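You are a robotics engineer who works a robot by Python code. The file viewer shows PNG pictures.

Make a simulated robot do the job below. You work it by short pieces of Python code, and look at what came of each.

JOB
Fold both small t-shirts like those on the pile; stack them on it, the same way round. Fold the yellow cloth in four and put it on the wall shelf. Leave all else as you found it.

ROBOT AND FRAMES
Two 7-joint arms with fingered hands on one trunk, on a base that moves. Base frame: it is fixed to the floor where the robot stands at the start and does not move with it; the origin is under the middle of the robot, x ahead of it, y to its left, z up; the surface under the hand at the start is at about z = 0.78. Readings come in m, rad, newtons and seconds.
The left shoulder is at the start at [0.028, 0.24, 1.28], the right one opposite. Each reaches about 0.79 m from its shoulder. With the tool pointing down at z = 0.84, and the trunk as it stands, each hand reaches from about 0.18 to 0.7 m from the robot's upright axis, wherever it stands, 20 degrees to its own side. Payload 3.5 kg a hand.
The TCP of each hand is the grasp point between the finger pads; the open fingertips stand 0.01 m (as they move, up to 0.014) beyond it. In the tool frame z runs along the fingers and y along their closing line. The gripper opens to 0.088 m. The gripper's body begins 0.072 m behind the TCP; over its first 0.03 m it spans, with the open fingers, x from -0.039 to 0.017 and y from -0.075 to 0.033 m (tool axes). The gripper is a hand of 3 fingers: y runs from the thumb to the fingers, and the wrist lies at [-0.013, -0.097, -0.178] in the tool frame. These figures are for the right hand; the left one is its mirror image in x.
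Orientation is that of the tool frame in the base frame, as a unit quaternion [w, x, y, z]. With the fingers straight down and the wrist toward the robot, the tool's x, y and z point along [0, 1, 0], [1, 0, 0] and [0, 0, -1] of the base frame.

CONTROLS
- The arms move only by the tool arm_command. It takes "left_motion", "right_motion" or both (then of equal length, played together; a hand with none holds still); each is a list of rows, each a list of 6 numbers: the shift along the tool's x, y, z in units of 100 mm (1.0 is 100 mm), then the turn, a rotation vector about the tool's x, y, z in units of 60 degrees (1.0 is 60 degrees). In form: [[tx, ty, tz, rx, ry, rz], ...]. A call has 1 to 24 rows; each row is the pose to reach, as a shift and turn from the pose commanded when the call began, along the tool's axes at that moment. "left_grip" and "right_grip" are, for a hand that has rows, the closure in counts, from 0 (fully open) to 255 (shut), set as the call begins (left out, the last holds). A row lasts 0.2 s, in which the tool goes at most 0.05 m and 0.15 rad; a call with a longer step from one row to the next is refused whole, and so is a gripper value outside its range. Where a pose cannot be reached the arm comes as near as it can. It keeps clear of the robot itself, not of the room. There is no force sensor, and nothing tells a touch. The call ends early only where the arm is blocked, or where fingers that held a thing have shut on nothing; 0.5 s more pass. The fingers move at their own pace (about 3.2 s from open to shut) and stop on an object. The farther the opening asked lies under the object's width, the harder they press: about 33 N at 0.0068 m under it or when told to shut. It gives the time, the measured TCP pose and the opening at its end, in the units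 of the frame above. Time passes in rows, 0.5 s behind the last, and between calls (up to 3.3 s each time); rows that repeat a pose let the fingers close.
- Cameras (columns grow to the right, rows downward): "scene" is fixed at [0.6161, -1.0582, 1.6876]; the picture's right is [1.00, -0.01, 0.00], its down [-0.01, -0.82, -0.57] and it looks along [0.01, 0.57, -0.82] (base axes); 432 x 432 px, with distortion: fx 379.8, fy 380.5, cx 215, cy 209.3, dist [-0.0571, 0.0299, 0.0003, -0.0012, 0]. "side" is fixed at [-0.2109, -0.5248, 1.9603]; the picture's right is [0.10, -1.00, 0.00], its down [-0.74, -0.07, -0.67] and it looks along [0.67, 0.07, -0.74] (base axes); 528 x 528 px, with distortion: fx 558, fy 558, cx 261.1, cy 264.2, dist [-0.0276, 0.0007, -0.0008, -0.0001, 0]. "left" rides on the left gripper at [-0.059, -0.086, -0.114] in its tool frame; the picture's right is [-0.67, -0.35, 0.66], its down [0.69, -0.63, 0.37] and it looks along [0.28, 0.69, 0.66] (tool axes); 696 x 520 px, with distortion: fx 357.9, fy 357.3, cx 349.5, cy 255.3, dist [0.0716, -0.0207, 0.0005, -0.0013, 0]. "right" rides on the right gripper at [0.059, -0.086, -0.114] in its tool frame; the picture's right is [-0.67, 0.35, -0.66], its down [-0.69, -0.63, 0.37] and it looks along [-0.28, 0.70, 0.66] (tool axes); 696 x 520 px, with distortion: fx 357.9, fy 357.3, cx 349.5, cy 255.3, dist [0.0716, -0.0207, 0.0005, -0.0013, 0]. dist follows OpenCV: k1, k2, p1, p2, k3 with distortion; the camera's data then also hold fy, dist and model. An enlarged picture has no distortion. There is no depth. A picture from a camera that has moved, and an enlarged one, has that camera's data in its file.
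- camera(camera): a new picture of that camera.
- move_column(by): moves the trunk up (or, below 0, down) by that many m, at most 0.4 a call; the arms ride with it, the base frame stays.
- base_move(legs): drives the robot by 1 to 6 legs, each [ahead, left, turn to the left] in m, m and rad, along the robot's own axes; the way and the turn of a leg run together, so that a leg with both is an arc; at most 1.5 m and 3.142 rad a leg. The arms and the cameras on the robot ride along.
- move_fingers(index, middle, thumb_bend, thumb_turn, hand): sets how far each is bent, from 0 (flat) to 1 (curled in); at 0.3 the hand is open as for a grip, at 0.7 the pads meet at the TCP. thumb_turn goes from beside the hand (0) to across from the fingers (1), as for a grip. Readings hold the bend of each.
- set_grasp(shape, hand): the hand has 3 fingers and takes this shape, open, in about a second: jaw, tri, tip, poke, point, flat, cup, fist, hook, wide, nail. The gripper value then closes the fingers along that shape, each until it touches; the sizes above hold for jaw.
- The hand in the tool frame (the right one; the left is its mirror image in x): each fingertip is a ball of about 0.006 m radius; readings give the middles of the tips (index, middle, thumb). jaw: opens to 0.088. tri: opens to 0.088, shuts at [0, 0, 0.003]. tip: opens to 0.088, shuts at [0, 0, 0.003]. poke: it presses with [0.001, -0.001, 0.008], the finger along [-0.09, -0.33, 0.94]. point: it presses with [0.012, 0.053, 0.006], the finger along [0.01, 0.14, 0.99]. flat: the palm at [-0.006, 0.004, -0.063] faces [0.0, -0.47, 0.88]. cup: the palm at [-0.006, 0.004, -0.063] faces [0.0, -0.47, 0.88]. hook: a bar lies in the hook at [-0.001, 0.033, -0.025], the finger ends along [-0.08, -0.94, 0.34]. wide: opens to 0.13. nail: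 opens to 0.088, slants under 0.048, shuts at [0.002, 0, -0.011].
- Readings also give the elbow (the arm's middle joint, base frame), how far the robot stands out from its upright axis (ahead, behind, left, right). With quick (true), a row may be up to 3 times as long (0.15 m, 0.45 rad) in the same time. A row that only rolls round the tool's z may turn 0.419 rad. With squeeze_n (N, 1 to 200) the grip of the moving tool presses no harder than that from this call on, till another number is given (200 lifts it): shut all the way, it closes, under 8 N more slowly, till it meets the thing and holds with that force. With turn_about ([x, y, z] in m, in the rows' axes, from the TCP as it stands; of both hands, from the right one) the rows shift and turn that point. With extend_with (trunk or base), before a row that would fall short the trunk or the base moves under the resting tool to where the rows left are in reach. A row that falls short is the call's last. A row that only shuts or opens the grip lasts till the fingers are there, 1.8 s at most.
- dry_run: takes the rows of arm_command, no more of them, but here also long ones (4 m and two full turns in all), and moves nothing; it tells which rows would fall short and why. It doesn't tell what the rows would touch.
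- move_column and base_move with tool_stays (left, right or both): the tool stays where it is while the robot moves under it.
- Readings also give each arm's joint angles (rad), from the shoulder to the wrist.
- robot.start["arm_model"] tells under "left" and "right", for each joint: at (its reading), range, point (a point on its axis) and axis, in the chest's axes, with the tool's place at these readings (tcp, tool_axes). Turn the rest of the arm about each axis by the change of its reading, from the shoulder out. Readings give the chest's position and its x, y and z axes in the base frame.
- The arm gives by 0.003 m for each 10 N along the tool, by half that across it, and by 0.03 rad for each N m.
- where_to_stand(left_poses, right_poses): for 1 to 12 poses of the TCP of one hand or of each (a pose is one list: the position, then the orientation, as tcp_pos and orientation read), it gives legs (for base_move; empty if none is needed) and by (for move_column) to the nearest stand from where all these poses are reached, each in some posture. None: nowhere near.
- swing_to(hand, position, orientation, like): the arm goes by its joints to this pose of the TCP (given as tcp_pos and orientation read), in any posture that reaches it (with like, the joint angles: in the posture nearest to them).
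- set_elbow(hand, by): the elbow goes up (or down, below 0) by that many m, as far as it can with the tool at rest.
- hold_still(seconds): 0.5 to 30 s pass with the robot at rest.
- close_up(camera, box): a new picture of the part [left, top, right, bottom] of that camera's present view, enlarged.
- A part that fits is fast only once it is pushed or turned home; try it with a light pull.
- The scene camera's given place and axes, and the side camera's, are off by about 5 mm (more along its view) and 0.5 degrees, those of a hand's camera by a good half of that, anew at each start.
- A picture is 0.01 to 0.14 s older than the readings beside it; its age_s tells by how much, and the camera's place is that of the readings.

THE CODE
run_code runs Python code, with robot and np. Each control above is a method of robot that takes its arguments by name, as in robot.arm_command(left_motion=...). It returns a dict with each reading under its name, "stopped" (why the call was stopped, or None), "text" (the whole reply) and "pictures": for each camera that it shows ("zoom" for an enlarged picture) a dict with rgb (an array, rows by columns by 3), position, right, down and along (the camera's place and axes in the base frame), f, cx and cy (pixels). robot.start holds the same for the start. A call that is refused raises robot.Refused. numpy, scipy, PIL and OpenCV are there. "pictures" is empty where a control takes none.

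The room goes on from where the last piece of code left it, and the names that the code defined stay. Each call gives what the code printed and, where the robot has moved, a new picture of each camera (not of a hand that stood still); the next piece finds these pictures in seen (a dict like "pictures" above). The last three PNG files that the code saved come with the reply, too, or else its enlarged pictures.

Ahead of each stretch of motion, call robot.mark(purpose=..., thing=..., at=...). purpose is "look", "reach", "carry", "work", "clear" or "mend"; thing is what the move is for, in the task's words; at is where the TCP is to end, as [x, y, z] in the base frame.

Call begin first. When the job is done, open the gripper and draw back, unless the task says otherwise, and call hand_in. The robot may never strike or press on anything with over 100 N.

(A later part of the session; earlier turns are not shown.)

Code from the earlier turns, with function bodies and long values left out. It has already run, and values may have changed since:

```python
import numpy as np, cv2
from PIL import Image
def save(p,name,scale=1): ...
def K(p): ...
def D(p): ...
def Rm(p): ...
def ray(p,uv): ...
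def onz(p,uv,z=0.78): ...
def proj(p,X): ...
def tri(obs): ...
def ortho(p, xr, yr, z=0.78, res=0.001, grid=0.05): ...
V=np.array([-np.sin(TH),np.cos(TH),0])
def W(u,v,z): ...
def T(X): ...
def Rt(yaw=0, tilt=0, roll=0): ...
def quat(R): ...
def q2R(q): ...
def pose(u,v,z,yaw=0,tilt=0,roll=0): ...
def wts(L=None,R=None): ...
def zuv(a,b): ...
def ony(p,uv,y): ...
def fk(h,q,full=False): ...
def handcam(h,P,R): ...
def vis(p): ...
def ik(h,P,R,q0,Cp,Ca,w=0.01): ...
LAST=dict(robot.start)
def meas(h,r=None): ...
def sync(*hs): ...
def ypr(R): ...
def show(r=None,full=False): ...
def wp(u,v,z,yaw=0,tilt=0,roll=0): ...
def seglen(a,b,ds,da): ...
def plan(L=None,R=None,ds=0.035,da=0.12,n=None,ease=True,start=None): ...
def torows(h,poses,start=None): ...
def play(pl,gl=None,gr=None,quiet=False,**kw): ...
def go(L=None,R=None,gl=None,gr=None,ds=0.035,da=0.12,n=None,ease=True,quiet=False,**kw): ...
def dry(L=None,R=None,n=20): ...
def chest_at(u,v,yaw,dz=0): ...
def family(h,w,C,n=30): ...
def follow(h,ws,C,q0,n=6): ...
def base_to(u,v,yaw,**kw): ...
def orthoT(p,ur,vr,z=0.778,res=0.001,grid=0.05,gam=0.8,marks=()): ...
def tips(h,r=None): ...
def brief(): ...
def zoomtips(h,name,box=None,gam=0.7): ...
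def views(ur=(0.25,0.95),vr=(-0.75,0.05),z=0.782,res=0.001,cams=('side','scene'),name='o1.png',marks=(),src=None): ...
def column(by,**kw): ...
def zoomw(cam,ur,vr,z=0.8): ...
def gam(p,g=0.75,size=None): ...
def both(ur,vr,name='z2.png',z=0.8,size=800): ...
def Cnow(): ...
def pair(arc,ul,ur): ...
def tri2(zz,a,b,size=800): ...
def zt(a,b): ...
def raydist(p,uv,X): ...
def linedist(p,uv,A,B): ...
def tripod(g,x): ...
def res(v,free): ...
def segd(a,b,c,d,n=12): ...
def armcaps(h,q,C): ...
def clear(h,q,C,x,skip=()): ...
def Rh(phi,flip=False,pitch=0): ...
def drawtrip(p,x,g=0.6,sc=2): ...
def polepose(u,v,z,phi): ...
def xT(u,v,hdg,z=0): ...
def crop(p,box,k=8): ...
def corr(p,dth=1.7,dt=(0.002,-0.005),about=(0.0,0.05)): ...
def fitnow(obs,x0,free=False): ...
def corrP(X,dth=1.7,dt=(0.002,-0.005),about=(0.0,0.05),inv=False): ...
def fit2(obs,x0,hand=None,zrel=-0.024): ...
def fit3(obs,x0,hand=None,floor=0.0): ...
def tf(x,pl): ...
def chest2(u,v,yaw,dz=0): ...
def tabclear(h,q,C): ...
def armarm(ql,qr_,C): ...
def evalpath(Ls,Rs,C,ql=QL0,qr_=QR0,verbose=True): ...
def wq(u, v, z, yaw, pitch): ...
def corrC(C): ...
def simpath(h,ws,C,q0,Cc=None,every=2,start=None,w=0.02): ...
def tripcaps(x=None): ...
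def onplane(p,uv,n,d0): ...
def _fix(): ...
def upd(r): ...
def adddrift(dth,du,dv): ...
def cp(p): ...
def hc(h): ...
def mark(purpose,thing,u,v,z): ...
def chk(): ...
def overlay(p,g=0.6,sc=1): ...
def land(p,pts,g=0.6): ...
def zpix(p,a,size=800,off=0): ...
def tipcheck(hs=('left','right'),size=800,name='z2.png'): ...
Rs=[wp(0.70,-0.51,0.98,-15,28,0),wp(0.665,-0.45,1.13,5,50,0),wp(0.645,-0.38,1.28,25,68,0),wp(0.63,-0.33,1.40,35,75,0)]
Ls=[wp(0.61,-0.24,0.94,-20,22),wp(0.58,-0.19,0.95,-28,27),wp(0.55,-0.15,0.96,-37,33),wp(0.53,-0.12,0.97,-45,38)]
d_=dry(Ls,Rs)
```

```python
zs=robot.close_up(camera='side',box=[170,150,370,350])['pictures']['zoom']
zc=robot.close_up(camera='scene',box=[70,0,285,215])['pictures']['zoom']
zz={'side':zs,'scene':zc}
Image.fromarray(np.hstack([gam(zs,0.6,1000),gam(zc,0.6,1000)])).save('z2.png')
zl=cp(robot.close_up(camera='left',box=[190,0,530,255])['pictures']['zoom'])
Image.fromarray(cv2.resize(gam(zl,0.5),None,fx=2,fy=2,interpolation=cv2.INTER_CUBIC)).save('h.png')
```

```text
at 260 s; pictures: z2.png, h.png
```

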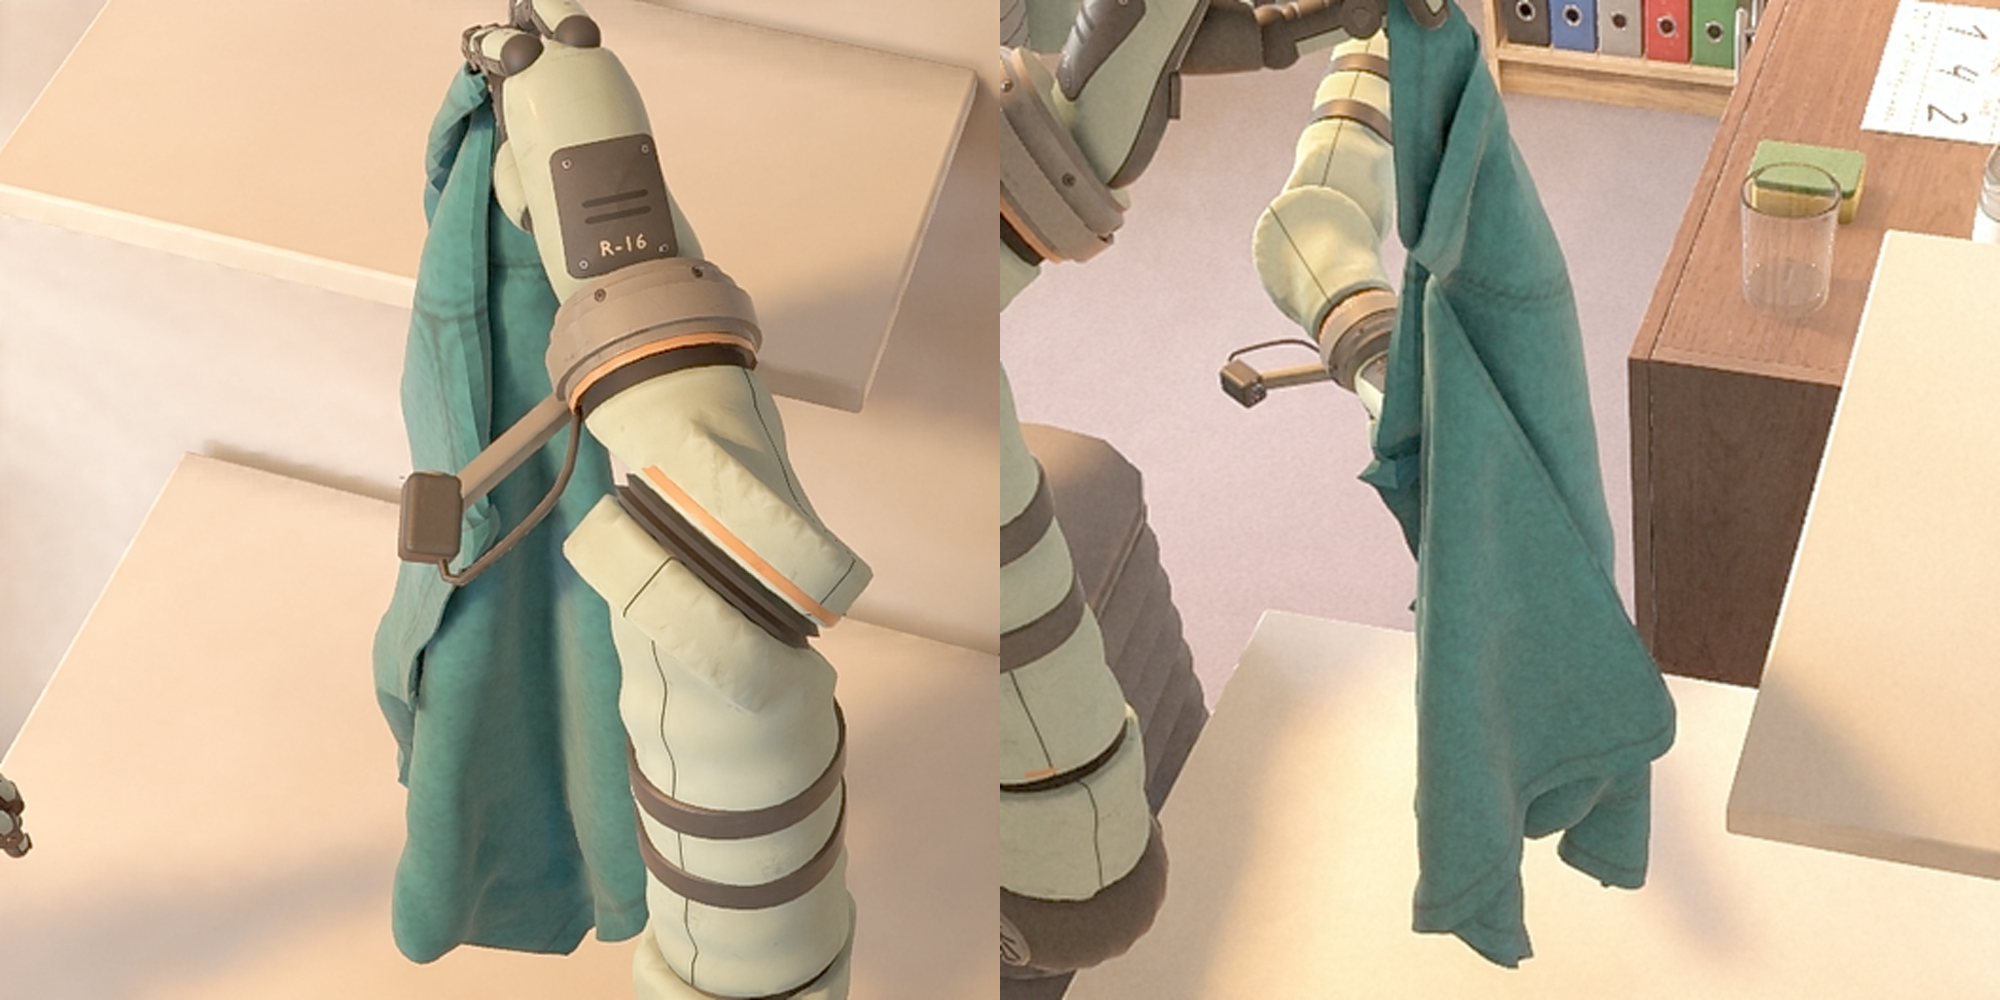

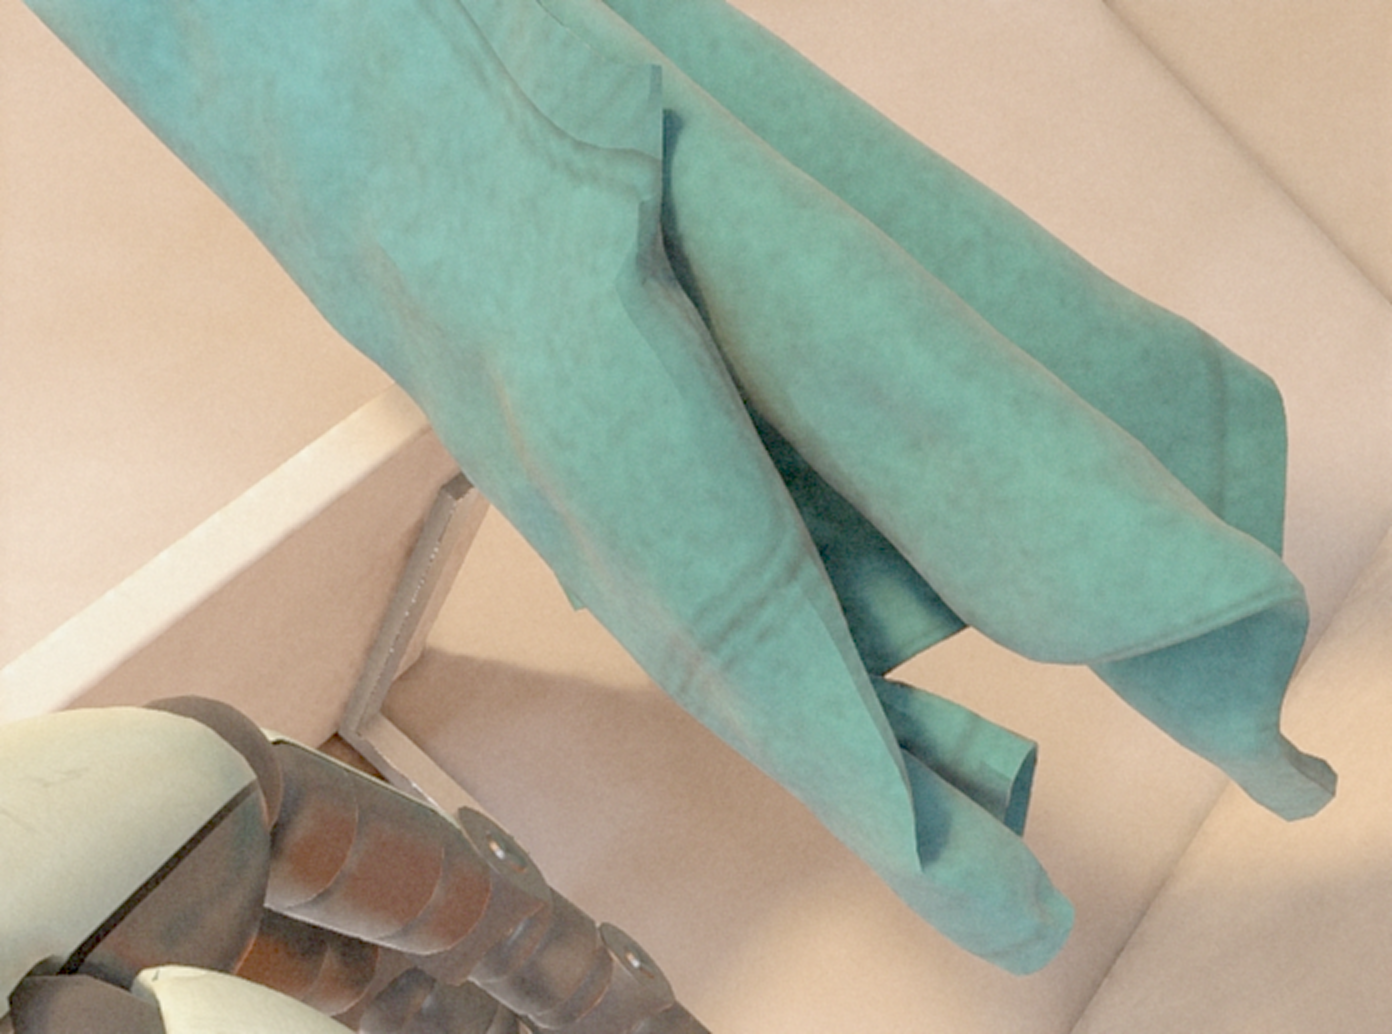

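```python
def P3(views_):
    X,e=tri(views_); return T(X).round(3),np.round(e,4)
def zl2(p,a,k=2): return (p,(np.array(a,float)+.5)/k-.5)
def zs2(a,size=1000): return (zz['side'],zpix(zz['side'],a,size))
def zc2(a,size=1000): return (zz['scene'],zpix(zz['scene'],a,size,off=size))
print('A tip',P3([zl2(zl,(1335,785)),zc2((1520,965))]),P3([zl2(zl,(1335,785)),zs2((570,952))]),P3([zl2(zl,(1295,820)),zs2((570,952))]))
print('hem fold near',P3([zl2(zl,(1300,590)),zs2((415,962))]),P3([zl2(zl,(1300,590)),zc2((1415,920))]),P3([zs2((415,962)),zc2((1415,920))]))
print('other',P3([zl2(zl,(1280,385)),zs2((640,930))]),P3([zl2(zl,(1280,385)),zc2((1415,920))]),P3([zs2((640,930)),zc2((1415,920))]))
print('B',P3([zl2(zl,(580,608)),zc2((1675,730))]))
print('cuff',P3([zl2(zl,(1035,745)),zc2((1645,880))]),P3([zl2(zl,(1030,972)),zc2((1645,880))]),P3([zl2(zl,(1035,745)),zc2((1565,860))]))
print('neck tip',P3([zl2(zl,(657,65)),zc2((1412,605))]),P3([zl2(zl,(657,65)),zs2((445,615))]),P3([zl2(zl,(657,65)),zs2((412,705))]),P3([zl2(zl,(657,65)),zc2((1360,478))]))
```

```text
A tip (array([ 0.634, -0.37 ,  0.892]), array([0.0057, 0.0057])) (array([ 0.627, -0.37 ,  0.893]), array([0.0001, 0.0001])) (array([ 0.635, -0.367,  0.889]), array([0.0048, 0.0048]))
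hem fold near (array([ 0.562, -0.318,  0.949]), array([0., 0.])) (array([ 0.592, -0.375,  0.936]), array([0.007, 0.007])) (array([ 0.579, -0.327,  0.899]), array([0.0235, 0.0235]))
other (array([ 0.594, -0.409,  0.971]), array([0.0014, 0.0014])) (array([ 0.595, -0.404,  0.971]), array([0.0044, 0.0044])) (array([ 0.598, -0.406,  0.971]), array([0.0033, 0.0033]))
B (array([ 0.719, -0.324,  1.061]), array([0.0018, 0.0018]))
cuff (array([ 0.693, -0.353,  0.953]), array([0.0179, 0.0179])) (array([ 0.693, -0.311,  0.911]), array([0.0052, 0.0052])) (array([ 0.657, -0.336,  0.953]), array([0.003, 0.003]))
neck tip (array([ 0.585, -0.318,  1.105]), array([0.0035, 0.0035])) (array([ 0.601, -0.325,  1.118]), array([0.0151, 0.0151])) (array([ 0.578, -0.313,  1.102]), array([0.0015, 0.0015])) (array([ 0.507, -0.202,  1.066]), array([0.0118, 0.0118]))
at 260 s; pictures: none, as the robot has not moved
```

```python
for a in [(657,65),(600,45),(540,0),(660,165),(600,148),(545,115),(490,50),(445,0),(640,195),(560,165),(500,95),(440,20)]:
    print(a,[onplane(*zl2(zl,a),V,vv).round(3).tolist() for vv in (-0.315,-0.295)])
z3=cp(robot.close_up(camera='left',box=[260,0,400,105])['pictures']['zoom'])
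z4=robot.close_up(camera='side',box=[235,215,305,305])['pictures']['zoom']
z5=robot.close_up(camera='scene',box=[130,70,190,145])['pictures']['zoom']
def hcat(ims,H=700): return np.hstack([cv2.resize(i,(int(i.shape[1]*H/i.shape[0]),H),interpolation=cv2.INTER_CUBIC) for i in ims])
Image.fromarray(hcat([gam(z3,0.55),gam(z4,0.55),gam(z5,0.55)])).save('h.png')
```

```text
(657, 65) [[0.578, -0.315, 1.102], [0.563, -0.295, 1.094]]
(600, 45) [[0.584, -0.315, 1.113], [0.569, -0.295, 1.105]]
(540, 0) [[0.586, -0.315, 1.128], [0.571, -0.295, 1.118]]
(660, 165) [[0.594, -0.315, 1.093], [0.577, -0.295, 1.086]]
(600, 148) [[0.601, -0.315, 1.106], [0.584, -0.295, 1.098]]
(545, 115) [[0.604, -0.315, 1.119], [0.587, -0.295, 1.11]]
(490, 50) [[0.603, -0.315, 1.134], [0.586, -0.295, 1.124]]
(445, 0) [[0.602, -0.315, 1.146], [0.585, -0.295, 1.135]]
(640, 195) [[0.602, -0.315, 1.094], [0.585, -0.295, 1.087]]
(560, 165) [[0.611, -0.315, 1.112], [0.593, -0.295, 1.104]]
(500, 95) [[0.609, -0.315, 1.129], [0.591, -0.295, 1.119]]
(440, 20) [[0.606, -0.315, 1.146], [0.589, -0.295, 1.135]]
at 260 s; pictures: none, as the robot has not moved
```

```python
import os
Image.fromarray(hcat([gam(z3,0.55),gam(z4,0.55),gam(z5,0.55)])).save('neck.png'); print(os.getcwd(),z3['rgb'].shape,z4['rgb'].shape)
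```

```text
/workdir/runs/start0 (517, 696, 3) (528, 528, 3)
at 260 s; pictures: none, as the robot has not moved
```

View /workdir/runs/start0/neck.png

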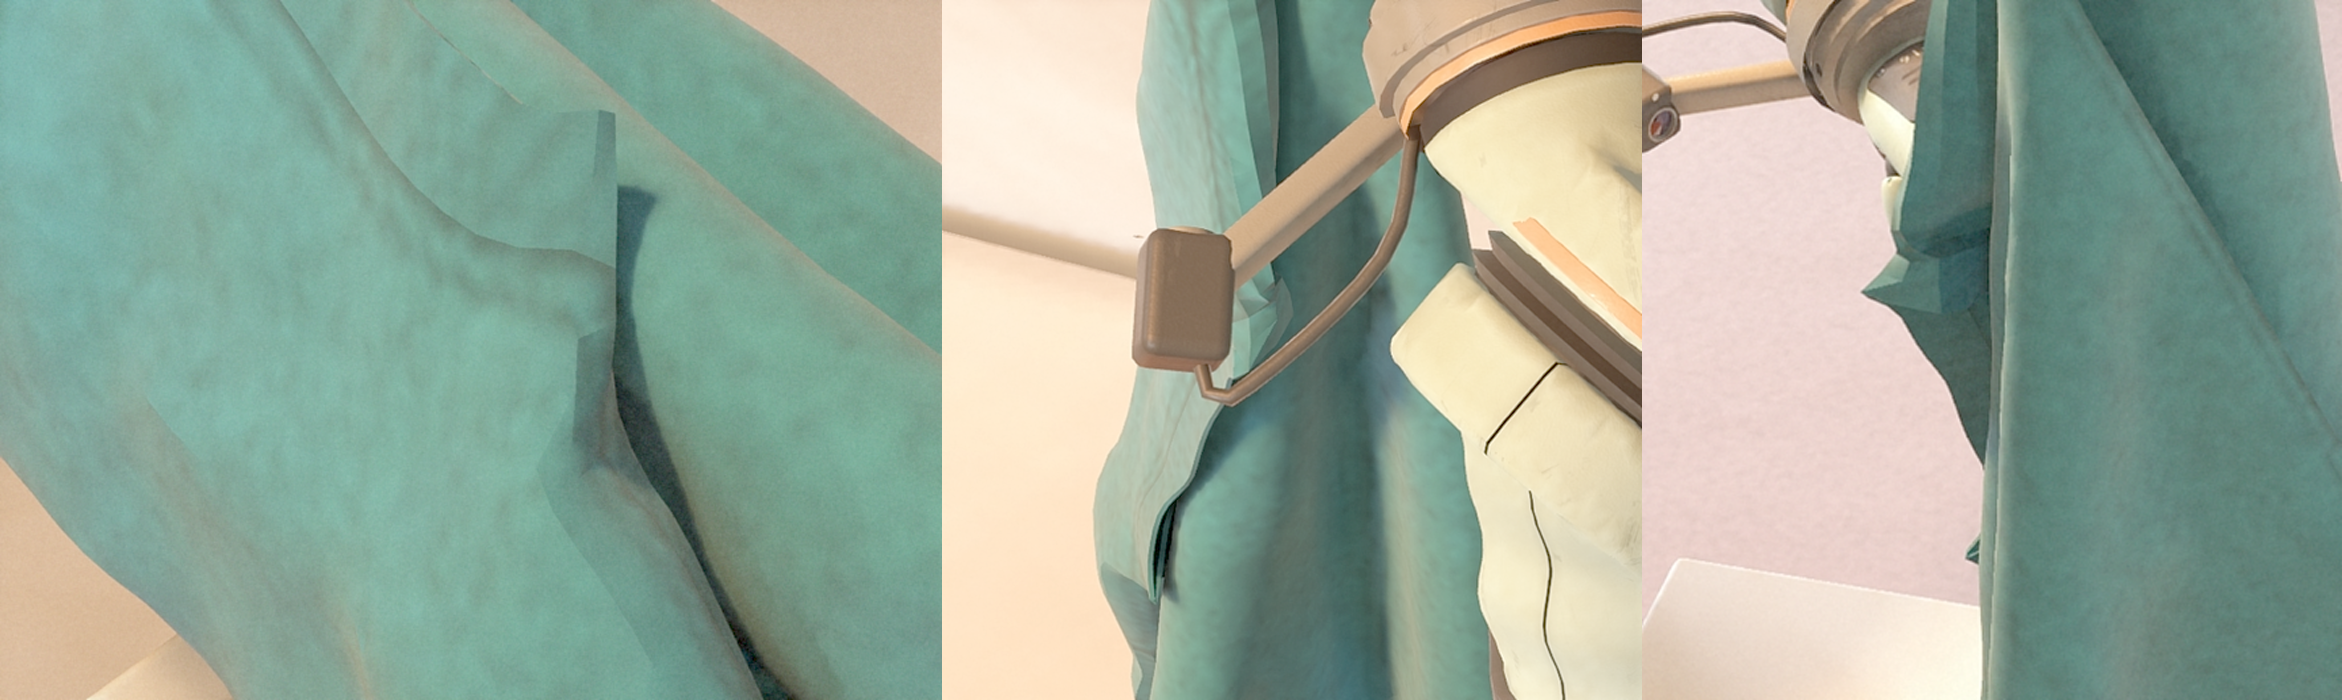

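```python
Rs=[wp(0.63,-0.22,1.37,42,72,0),wp(0.63,-0.14,1.31,48,68,0),wp(0.63,-0.19,1.23,45,62,0),wp(0.625,-0.29,1.13,35,52,0),wp(0.62,-0.40,1.02,22,38,0),wp(0.62,-0.47,0.93,10,25,0)]
Ls=[wp(0.51,-0.05,0.97,-48,34),wp(0.50,0.0,0.97,-50,30),wp(0.50,0.0,0.965,-52,27),wp(0.51,-0.005,0.96,-54,24),wp(0.53,-0.015,0.95,-57,20),wp(0.55,-0.03,0.94,-60,16)]
print(dry(Ls,Rs)); evalpath(Ls,Rs,Cnow(),np.array(LAST['left_joint angles']),np.array(LAST['right_joint angles']))
```

```text
every row is in reach
left fingertips at the last pose, as now bent (base frame): [[0.53, -0.188, 0.945], [0.544, -0.184, 0.945], [0.52, -0.132, 0.928]]
right fingertips at the last pose, as now bent (base frame): [[0.488, -0.597, 0.928], [0.488, -0.613, 0.926], [0.486, -0.605, 0.928]]
 L [ 0.51 -0.05  0.97] e0.000 q [ 1.4  1.3 -1.6  2.4 -0.  -0.6  1.8] el [0.31 0.35 1.17] tab 0.21 | R e0.000 q [ 1.2  0.4  0.2  2.1  1.1 -1.4  0.6] el [ 0.48 -0.41  1.05] trip (np.float64(0.224), 'upper5') tab 0.20 | aa 0.275 fing/upper
 L [ 0.5  -0.    0.97] e0.000 q [ 1.5  1.5 -1.6  2.4 -0.1 -0.3  1.7] el [0.27 0.37 1.19] tab 0.23 | R e0.000 q [ 1.1  0.3  0.   2.1  1.  -1.3  0.5] el [ 0.46 -0.38  1.01] trip (np.float64(0.223), 'upper5') tab 0.17 | aa 0.258 palm/cam
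 L [ 0.5  -0.    0.96] e0.000 q [ 1.6  1.5 -1.7  2.4 -0.  -0.3  1.7] el [0.28 0.36 1.21] tab 0.24 | R e0.000 q [ 0.9  0.4  0.1  2.2  1.1 -1.3  0.5] el [ 0.43 -0.42  0.96] trip (np.float64(0.221), 'upper5') tab 0.12 | aa 0.243 palm/fing
 L [ 0.51 -0.01  0.96] e0.000 q [ 1.7  1.4 -1.9  2.3  0.  -0.2  1.6] el [0.3  0.35 1.22] tab 0.24 | R e0.000 q [ 0.6  0.5  0.2  2.3  1.2 -1.4  0.4] el [ 0.35 -0.49  0.91] trip (np.float64(0.216), 'upper5') tab 0.06 | aa 0.269 palm/fing
 L [ 0.53 -0.01  0.95] e0.000 q [ 1.8  1.3 -2.   2.2  0.1 -0.1  1.6] el [0.33 0.32 1.24] tab 0.23 | R e0.000 q [ 0.3  0.5  0.4  2.3  1.2 -1.4  0.3] el [ 0.26 -0.52  0.89] trip (np.float64(0.211), 'upper5') tab 0.06 | aa 0.322 fing/fing
 L [ 0.55 -0.03  0.94] e0.000 q [ 1.9  1.1 -2.1  2.1  0.1 -0.   1.6] el [0.36 0.29 1.25] tab 0.23 | R e0.000 q [ 0.2  0.5  0.4  2.2  1.1 -1.4  0.4] el [ 0.23 -0.52  0.88] trip (np.float64(0.186), 'upper0') tab 0.06 | aa 0.348 fing/cam
at 260 s; pictures: scene, side
```

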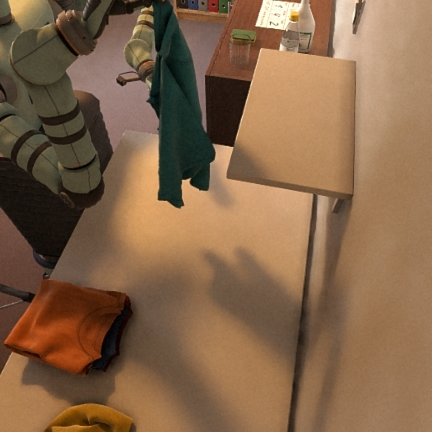

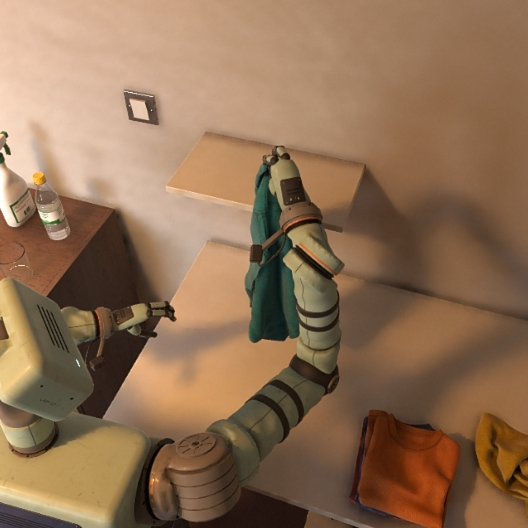

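```python
Rs=[wp(0.635,-0.23,1.37,42,72,0),wp(0.64,-0.16,1.31,47,68,0),wp(0.64,-0.21,1.23,45,62,0),wp(0.635,-0.31,1.13,35,52,0),wp(0.63,-0.41,1.02,22,38,0),wp(0.63,-0.48,0.93,10,25,0)]
Ls=[wp(0.52,-0.07,0.94,-40,28),wp(0.51,-0.04,0.92,-36,20),wp(0.515,-0.04,0.91,-38,16),wp(0.52,-0.045,0.90,-42,13),wp(0.53,-0.055,0.895,-46,11),wp(0.55,-0.07,0.89,-50,10)]
d_=dry(Ls,Rs); print(d_); evalpath(Ls,Rs,Cnow(),np.array(LAST['left_joint angles']),np.array(LAST['right_joint angles']))
mark('work','green t-shirt',0.63,-0.48,0.93)
if d_.startswith('every'):
    r=go(Ls,Rs,ds=0.033); chk(); brief()
    zz=both((0.45,0.82),(-0.55,-0.1),z=0.8,size=900)
```

```text
every row is in reach
left fingertips at the last pose, as now bent (base frame): [[0.525, -0.226, 0.892], [0.538, -0.22, 0.892], [0.505, -0.172, 0.882]]
right fingertips at the last pose, as now bent (base frame): [[0.495, -0.609, 0.928], [0.495, -0.625, 0.926], [0.493, -0.617, 0.928]]
 L [ 0.52 -0.07  0.94] e0.000 q [ 1.5  1.1 -1.6  2.4  0.2 -0.9  1.8] el [0.36 0.31 1.15] tab 0.19 | R e0.000 q [ 1.2  0.5  0.2  2.1  1.1 -1.4  0.5] el [ 0.47 -0.42  1.05] trip (np.float64(0.224), 'upper5') tab 0.19 | aa 0.270 fing/fore
 L [ 0.51 -0.04  0.92] e0.000 q [ 1.5  1.2 -1.7  2.4  0.4 -0.9  1.8] el [0.35 0.32 1.17] tab 0.19 | R e0.000 q [ 1.1  0.3  0.1  2.1  1.1 -1.3  0.5] el [ 0.46 -0.39  1.01] trip (np.float64(0.223), 'upper5') tab 0.17 | aa 0.251 palm/fore
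 L [ 0.52 -0.04  0.91] e0.000 q [ 1.6  1.1 -1.8  2.3  0.5 -0.8  1.7] el [0.36 0.31 1.18] tab 0.19 | R e0.000 q [ 0.9  0.4  0.1  2.2  1.2 -1.3  0.4] el [ 0.42 -0.43  0.96] trip (np.float64(0.22), 'upper5') tab 0.12 | aa 0.246 palm/fing
 L [ 0.52 -0.05  0.9 ] e0.000 q [ 1.6  1.1 -1.8  2.3  0.5 -0.7  1.6] el [0.37 0.3  1.19] tab 0.19 | R e0.000 q [ 0.6  0.5  0.3  2.3  1.3 -1.3  0.4] el [ 0.35 -0.49  0.91] trip (np.float64(0.216), 'upper5') tab 0.06 | aa 0.254 palm/fing
 L [ 0.53 -0.06  0.9 ] e0.000 q [ 1.7  1.  -1.9  2.2  0.6 -0.6  1.5] el [0.38 0.28 1.2 ] tab 0.18 | R e0.000 q [ 0.3  0.5  0.4  2.2  1.2 -1.4  0.3] el [ 0.27 -0.52  0.89] trip (np.float64(0.212), 'upper5') tab 0.05 | aa 0.301 palm/fing
 L [ 0.55 -0.07  0.89] e0.000 q [ 1.8  0.9 -1.9  2.1  0.6 -0.5  1.4] el [0.4  0.26 1.21] tab 0.18 | R e0.000 q [ 0.2  0.5  0.4  2.1  1.1 -1.4  0.3] el [ 0.24 -0.52  0.88] trip (np.float64(0.194), 'upper0') tab 0.05 | aa 0.319 palm/cam
t 265.9 stopped: None
  left uvz [ 0.5493 -0.0696  0.89  ] ypr [-49.9  10.    0.2] w 0.0468 cmd-meas [ 0.0007 -0.0004  0.    ] elbow [0.39 0.26 1.21] q [1.77, 0.96, -1.91, 2.06, 0.61, -0.46, 1.42]
  right uvz [ 0.6291 -0.4799  0.9299] ypr [ 9.9 25.  -0. ] w 0.0 cmd-meas [ 0.0009 -0.0001  0.0001] elbow [ 0.24 -0.53  0.88] q [0.2, 0.49, 0.4, 2.13, 1.06, -1.43, 0.35]
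  base [ 0.097 -0.15 ] 5.5 chest [ 0.11  -0.149  1.145] out [0.52, 0.25, 0.45, 0.46] trunk [-0.222, 0.232]
trip R (np.float64(0.191), 'upper0') L (np.float64(0.58), 'upper5') tab 0.182 0.051 aa (np.float64(0.3187345683961019), 'palm/cam')
l z 0.8900 d 0.0000 w 0.0468 tips [[0.0282, 0.0024], [0.0295, 0.0025], [-0.0296, 0.0032]] | r z 0.9299 d -0.0001 w 0.0000 tips [[0.0014, 0.0031], [0.0009, 0.005], [0.0003, 0.0013]]
at 266 s; pictures: scene, right, left, side, z2.png
```

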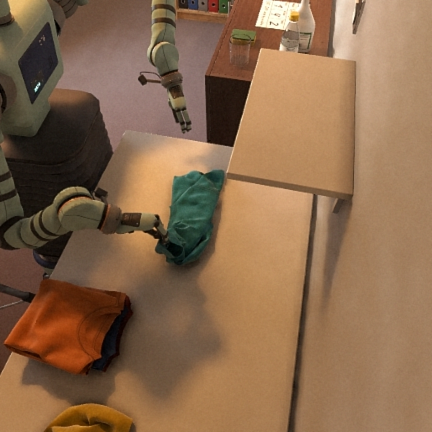

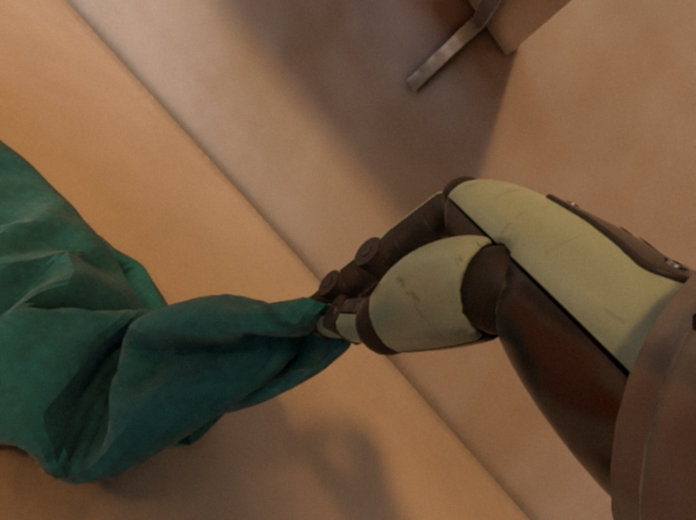

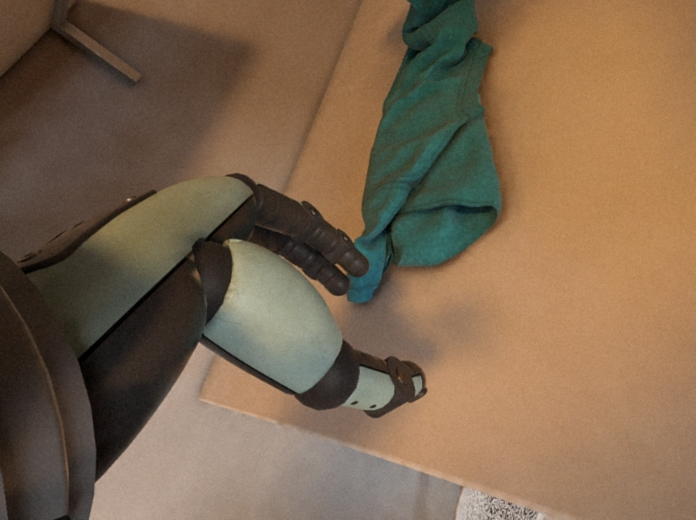

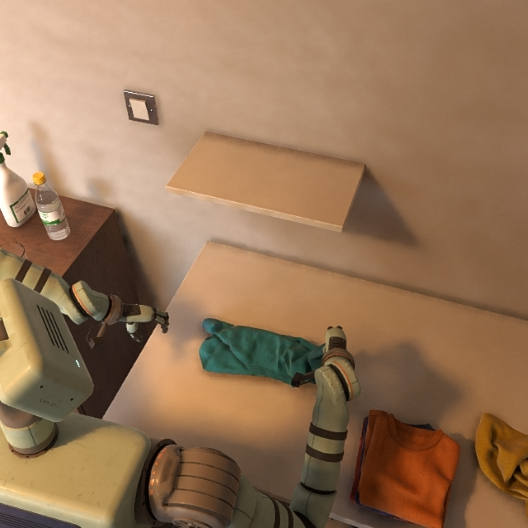

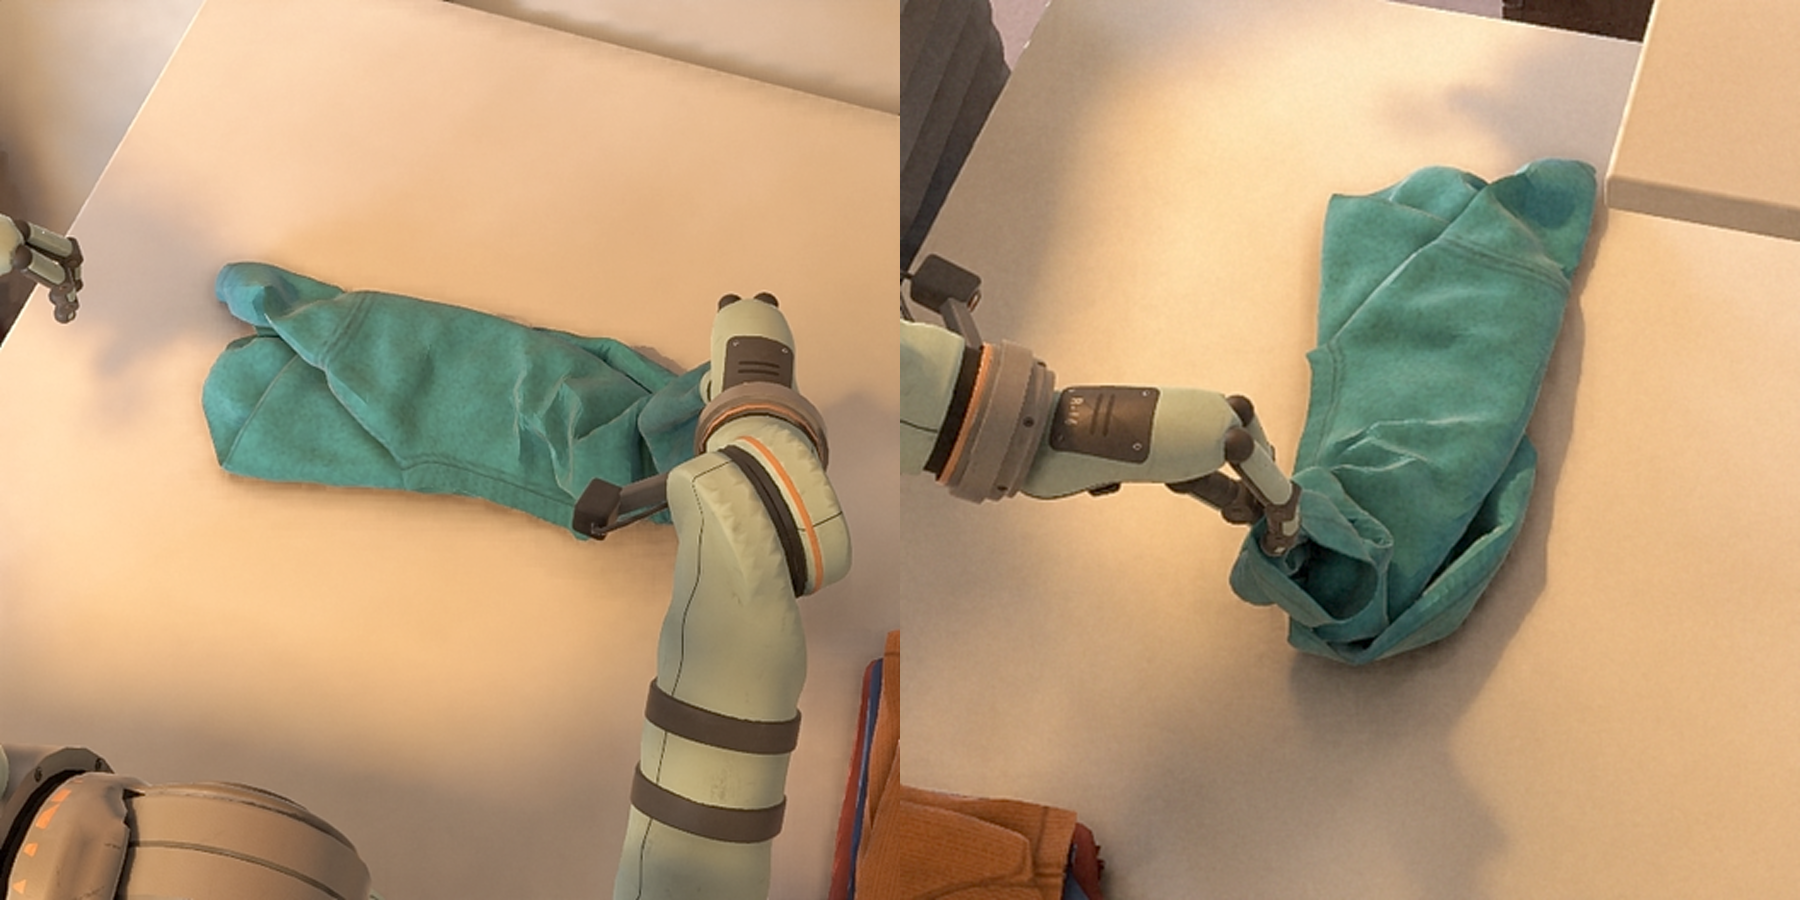

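```python
zz=both((0.56,0.74),(-0.30,-0.13),z=0.79,size=900)
zl=cp(robot.close_up(camera='left',box=[320,150,540,315])['pictures']['zoom'])
Image.fromarray(cv2.resize(gam(zl,0.55),None,fx=2,fy=2,interpolation=cv2.INTER_CUBIC)).save('h.png')
_=views((0.45,0.85),(-0.58,-0.08),z=0.785,res=0.0006)
```

```text
at 266 s; pictures: z2.png, h.png, o1.png
```

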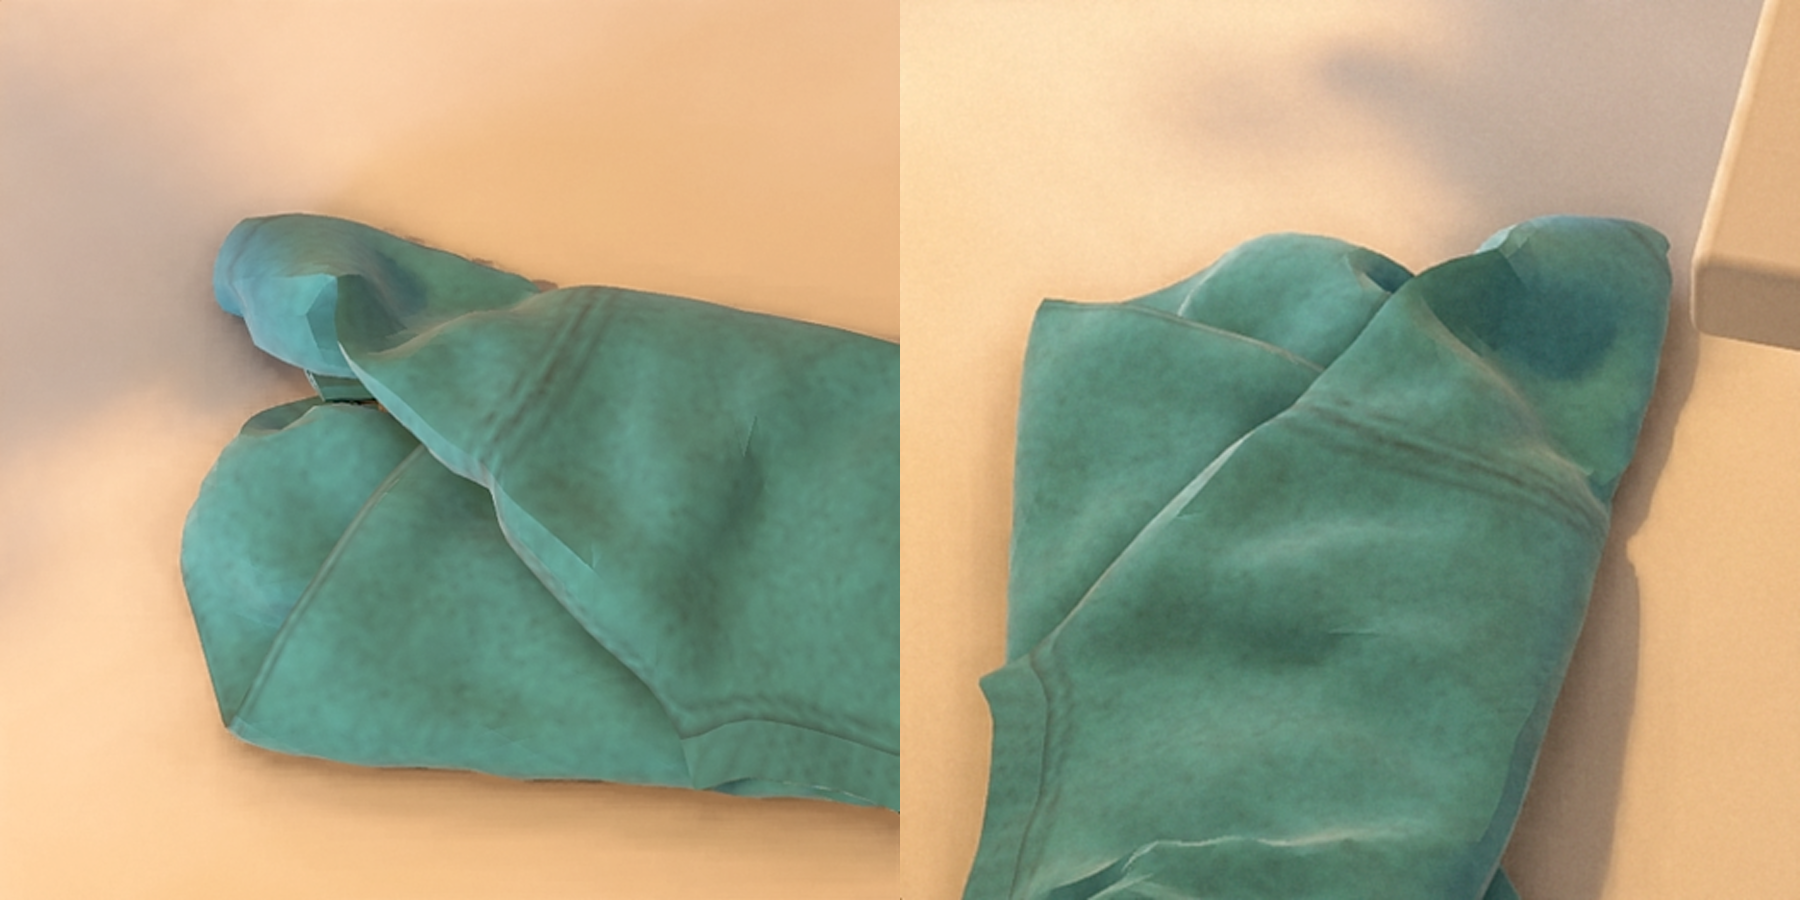

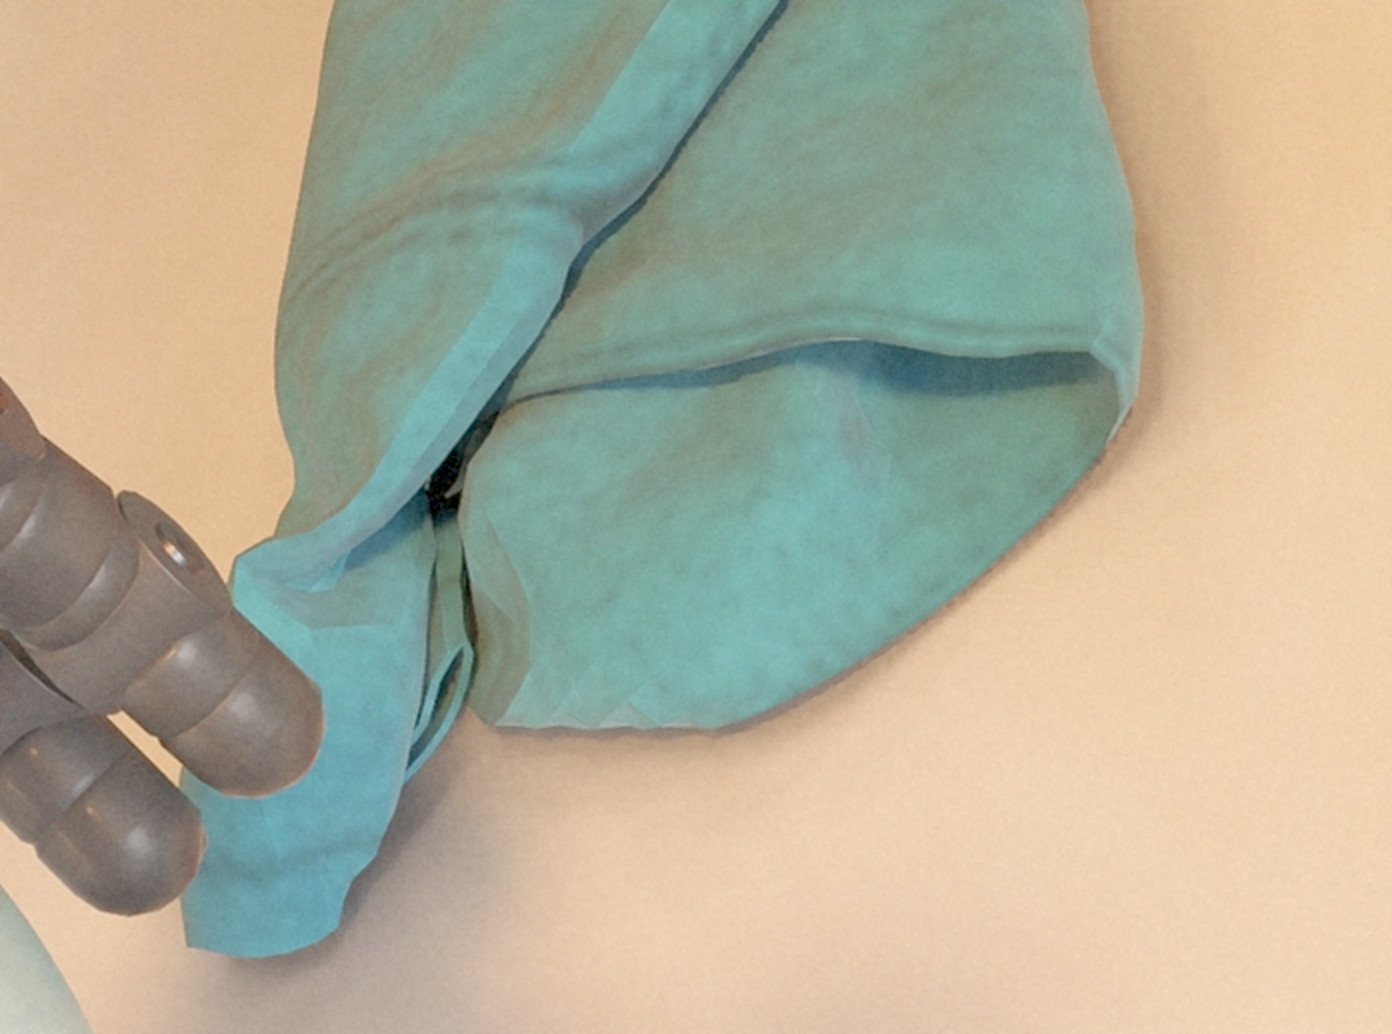

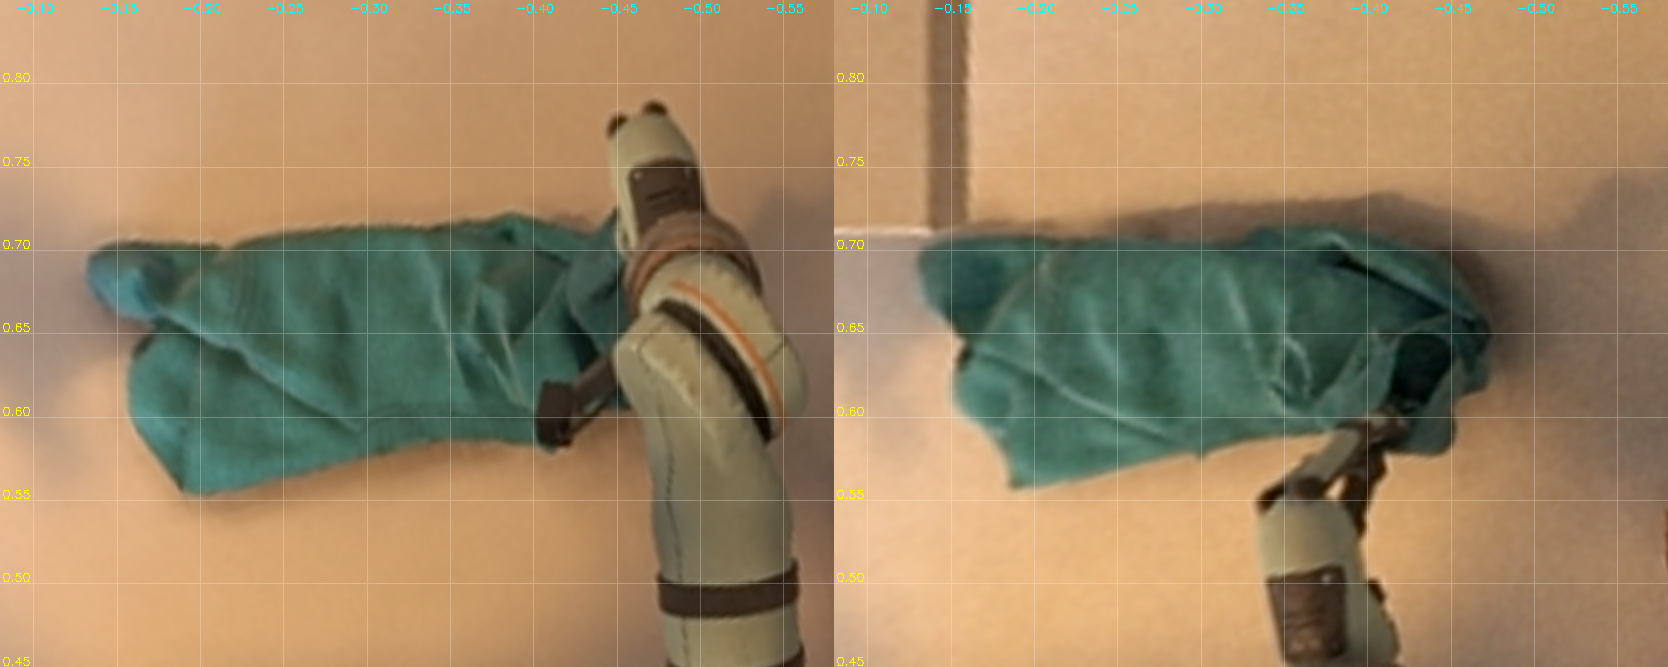

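```python
def t2(a,b,size=900): X,e=tri2(zz,a,b,size); X=X+[0,0,0.007]; return X.round(3).tolist(),e
print('neck tip',t2((692,785),(982,682)),'collar base',t2((682,738),(1030,662)))
print('shoulder pt',t2((492,480),(1285,415)),'armpit side',t2((590,290),(1606,520)))
print('sleeve ridge',t2((345,345),(1410,282)),'ridge top',t2((333,278),(1505,232)))
print('near corner',t2((228,725),(1044,299)),'seam end',t2((422,447),(1322,370)))
for nm,a,b in [('shoulder',(582,240),(492,480)),('seam end',(510,402),(422,447)),('near corner',(1130,410),(228,725)),('ridge',(235,560),(333,278))]:
    print(nm,P3([zl2(zl,a),(zz['side'],zpix(zz['side'],b,900))]))
```

```text
neck tip ([0.577, -0.301, 0.792], 0.0006) collar base ([0.587, -0.295, 0.795], 0.0007)
shoulder pt ([0.63, -0.229, 0.814], 0.0028) armpit side ([0.707, -0.225, 0.791], 0.0026)
sleeve ridge ([0.651, -0.183, 0.819], 0.0002) ridge top ([0.669, -0.171, 0.823], 0.0038)
near corner ([0.558, -0.188, 0.791], 0.0021) seam end ([0.635, -0.209, 0.811], 0.0014)
shoulder (array([ 0.627, -0.231,  0.807]), array([0.0009, 0.0009]))
seam end (array([ 0.636, -0.209,  0.802]), array([0.0013, 0.0013]))
near corner (array([ 0.552, -0.191,  0.788]), array([0.0011, 0.0011]))
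ridge (array([ 0.662, -0.176,  0.823]), array([0.0005, 0.0005]))
at 266 s; pictures: none, as the robot has not moved
```

```python
Rs=[wp(0.655,-0.54,0.87,0,20,0),wp(0.675,-0.585,0.815,-10,14,0)]
Ls=[wp(0.59,-0.14,0.88,-40,8),wp(0.625,-0.21,0.87,-30,6)]
d_=dry(Ls,Rs); print(d_); evalpath(Ls,Rs,Cnow(),np.array(LAST['left_joint angles']),np.array(LAST['right_joint angles']))
```

```text
every row is in reach
left fingertips at the last pose, as now bent (base frame): [[0.573, -0.376, 0.87], [0.583, -0.366, 0.87], [0.534, -0.332, 0.864]]
right fingertips at the last pose, as now bent (base frame): [[0.514, -0.723, 0.812], [0.508, -0.738, 0.81], [0.51, -0.73, 0.813]]
 L [ 0.59 -0.14  0.88] e0.000 q [ 1.8  0.7 -1.9  1.8  0.8 -0.7  1.6] el [0.43 0.18 1.2 ] tab 0.17 | R e0.000 q [ 0.2  0.5  0.4  1.9  0.9 -1.3  0.3] el [ 0.25 -0.52  0.88] trip (np.float64(0.199), 'upper0') tab 0.03 | aa 0.283 palm/cam
 L [ 0.62 -0.21  0.87] e0.000 q [ 1.8  0.4 -1.8  1.5  1.  -0.8  1.7] el [0.45 0.09 1.18] tab 0.17 | R e0.000 q [ 0.3  0.5  0.4  1.6  0.7 -1.2  0.3] el [ 0.27 -0.51  0.88] trip (np.float64(0.211), 'upper5') tab 0.02 | aa 0.238 fing/cam
at 266 s; pictures: scene, side
```

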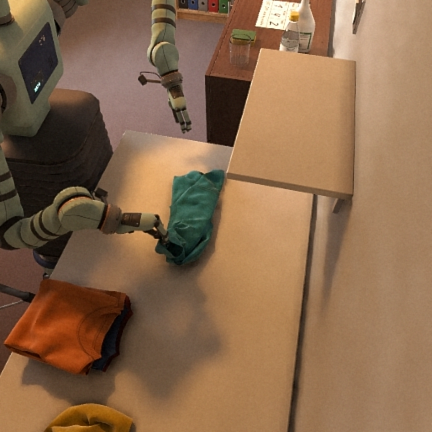

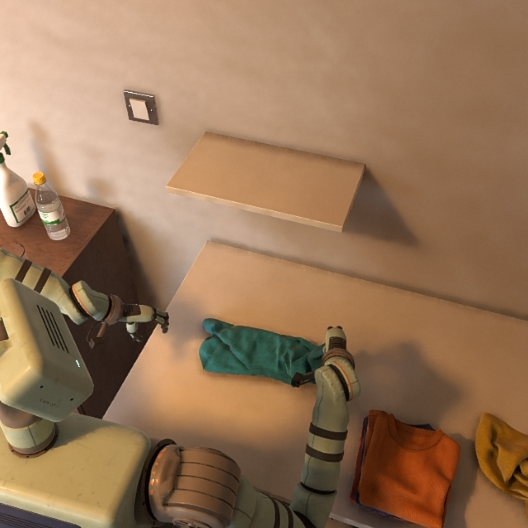

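```python
Rs=[wp(0.655,-0.535,0.875,-8,14,0),wp(0.675,-0.585,0.82,-25,4,0)]
evalpath(Ls,Rs,Cnow(),np.array(LAST['left_joint angles']),np.array(LAST['right_joint angles']))
mark('work','green t-shirt',0.675,-0.585,0.82)
r=go(Ls,Rs,gl=140,ds=0.028); chk()
zz=both((0.52,0.78),(-0.62,-0.15),z=0.79,size=900)
```

```text
L [ 0.59 -0.14  0.88] e0.000 q [ 1.8  0.7 -1.9  1.8  0.8 -0.7  1.6] el [0.43 0.18 1.2 ] tab 0.17 | R e0.000 q [ 0.3  0.5  0.4  1.9  0.8 -1.5  0.5] el [ 0.27 -0.51  0.88] trip (np.float64(0.211), 'upper5') tab 0.04 | aa 0.260 palm/cam
 L [ 0.62 -0.21  0.87] e0.000 q [ 1.8  0.4 -1.8  1.5  1.  -0.8  1.7] el [0.45 0.09 1.18] tab 0.17 | R e0.000 q [ 0.4  0.5  0.4  1.6  0.6 -1.6  0.7] el [ 0.31 -0.5   0.89] trip (np.float64(0.213), 'upper5') tab 0.04 | aa 0.218 palm/cam
t 268.3 stopped: None
  left uvz [ 0.6249 -0.2104  0.8701] ypr [-29.8   6.1  -0.1] w 0.04 cmd-meas [ 0.0001  0.0004 -0.0001] elbow [0.45 0.09 1.19] q [1.85, 0.36, -1.87, 1.52, 1.02, -0.77, 1.7]
  right uvz [ 0.6749 -0.5851  0.8197] ypr [-25.    3.8  -0. ] w 0.0 cmd-meas [0.0001 0.0001 0.0003] elbow [ 0.3  -0.5   0.89] q [0.43, 0.45, 0.4, 1.61, 0.61, -1.59, 0.73]
  base [ 0.097 -0.15 ] 5.5 chest [ 0.11  -0.15   1.146] out [0.58, 0.25, 0.3, 0.52] trunk [-0.222, 0.232]
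trip R (np.float64(0.212), 'upper5') L (np.float64(0.579), 'upper5') tab 0.170 0.041 aa (np.float64(0.21777436288038657), 'palm/cam')
at 268 s; pictures: scene, right, left, side, z2.png
```

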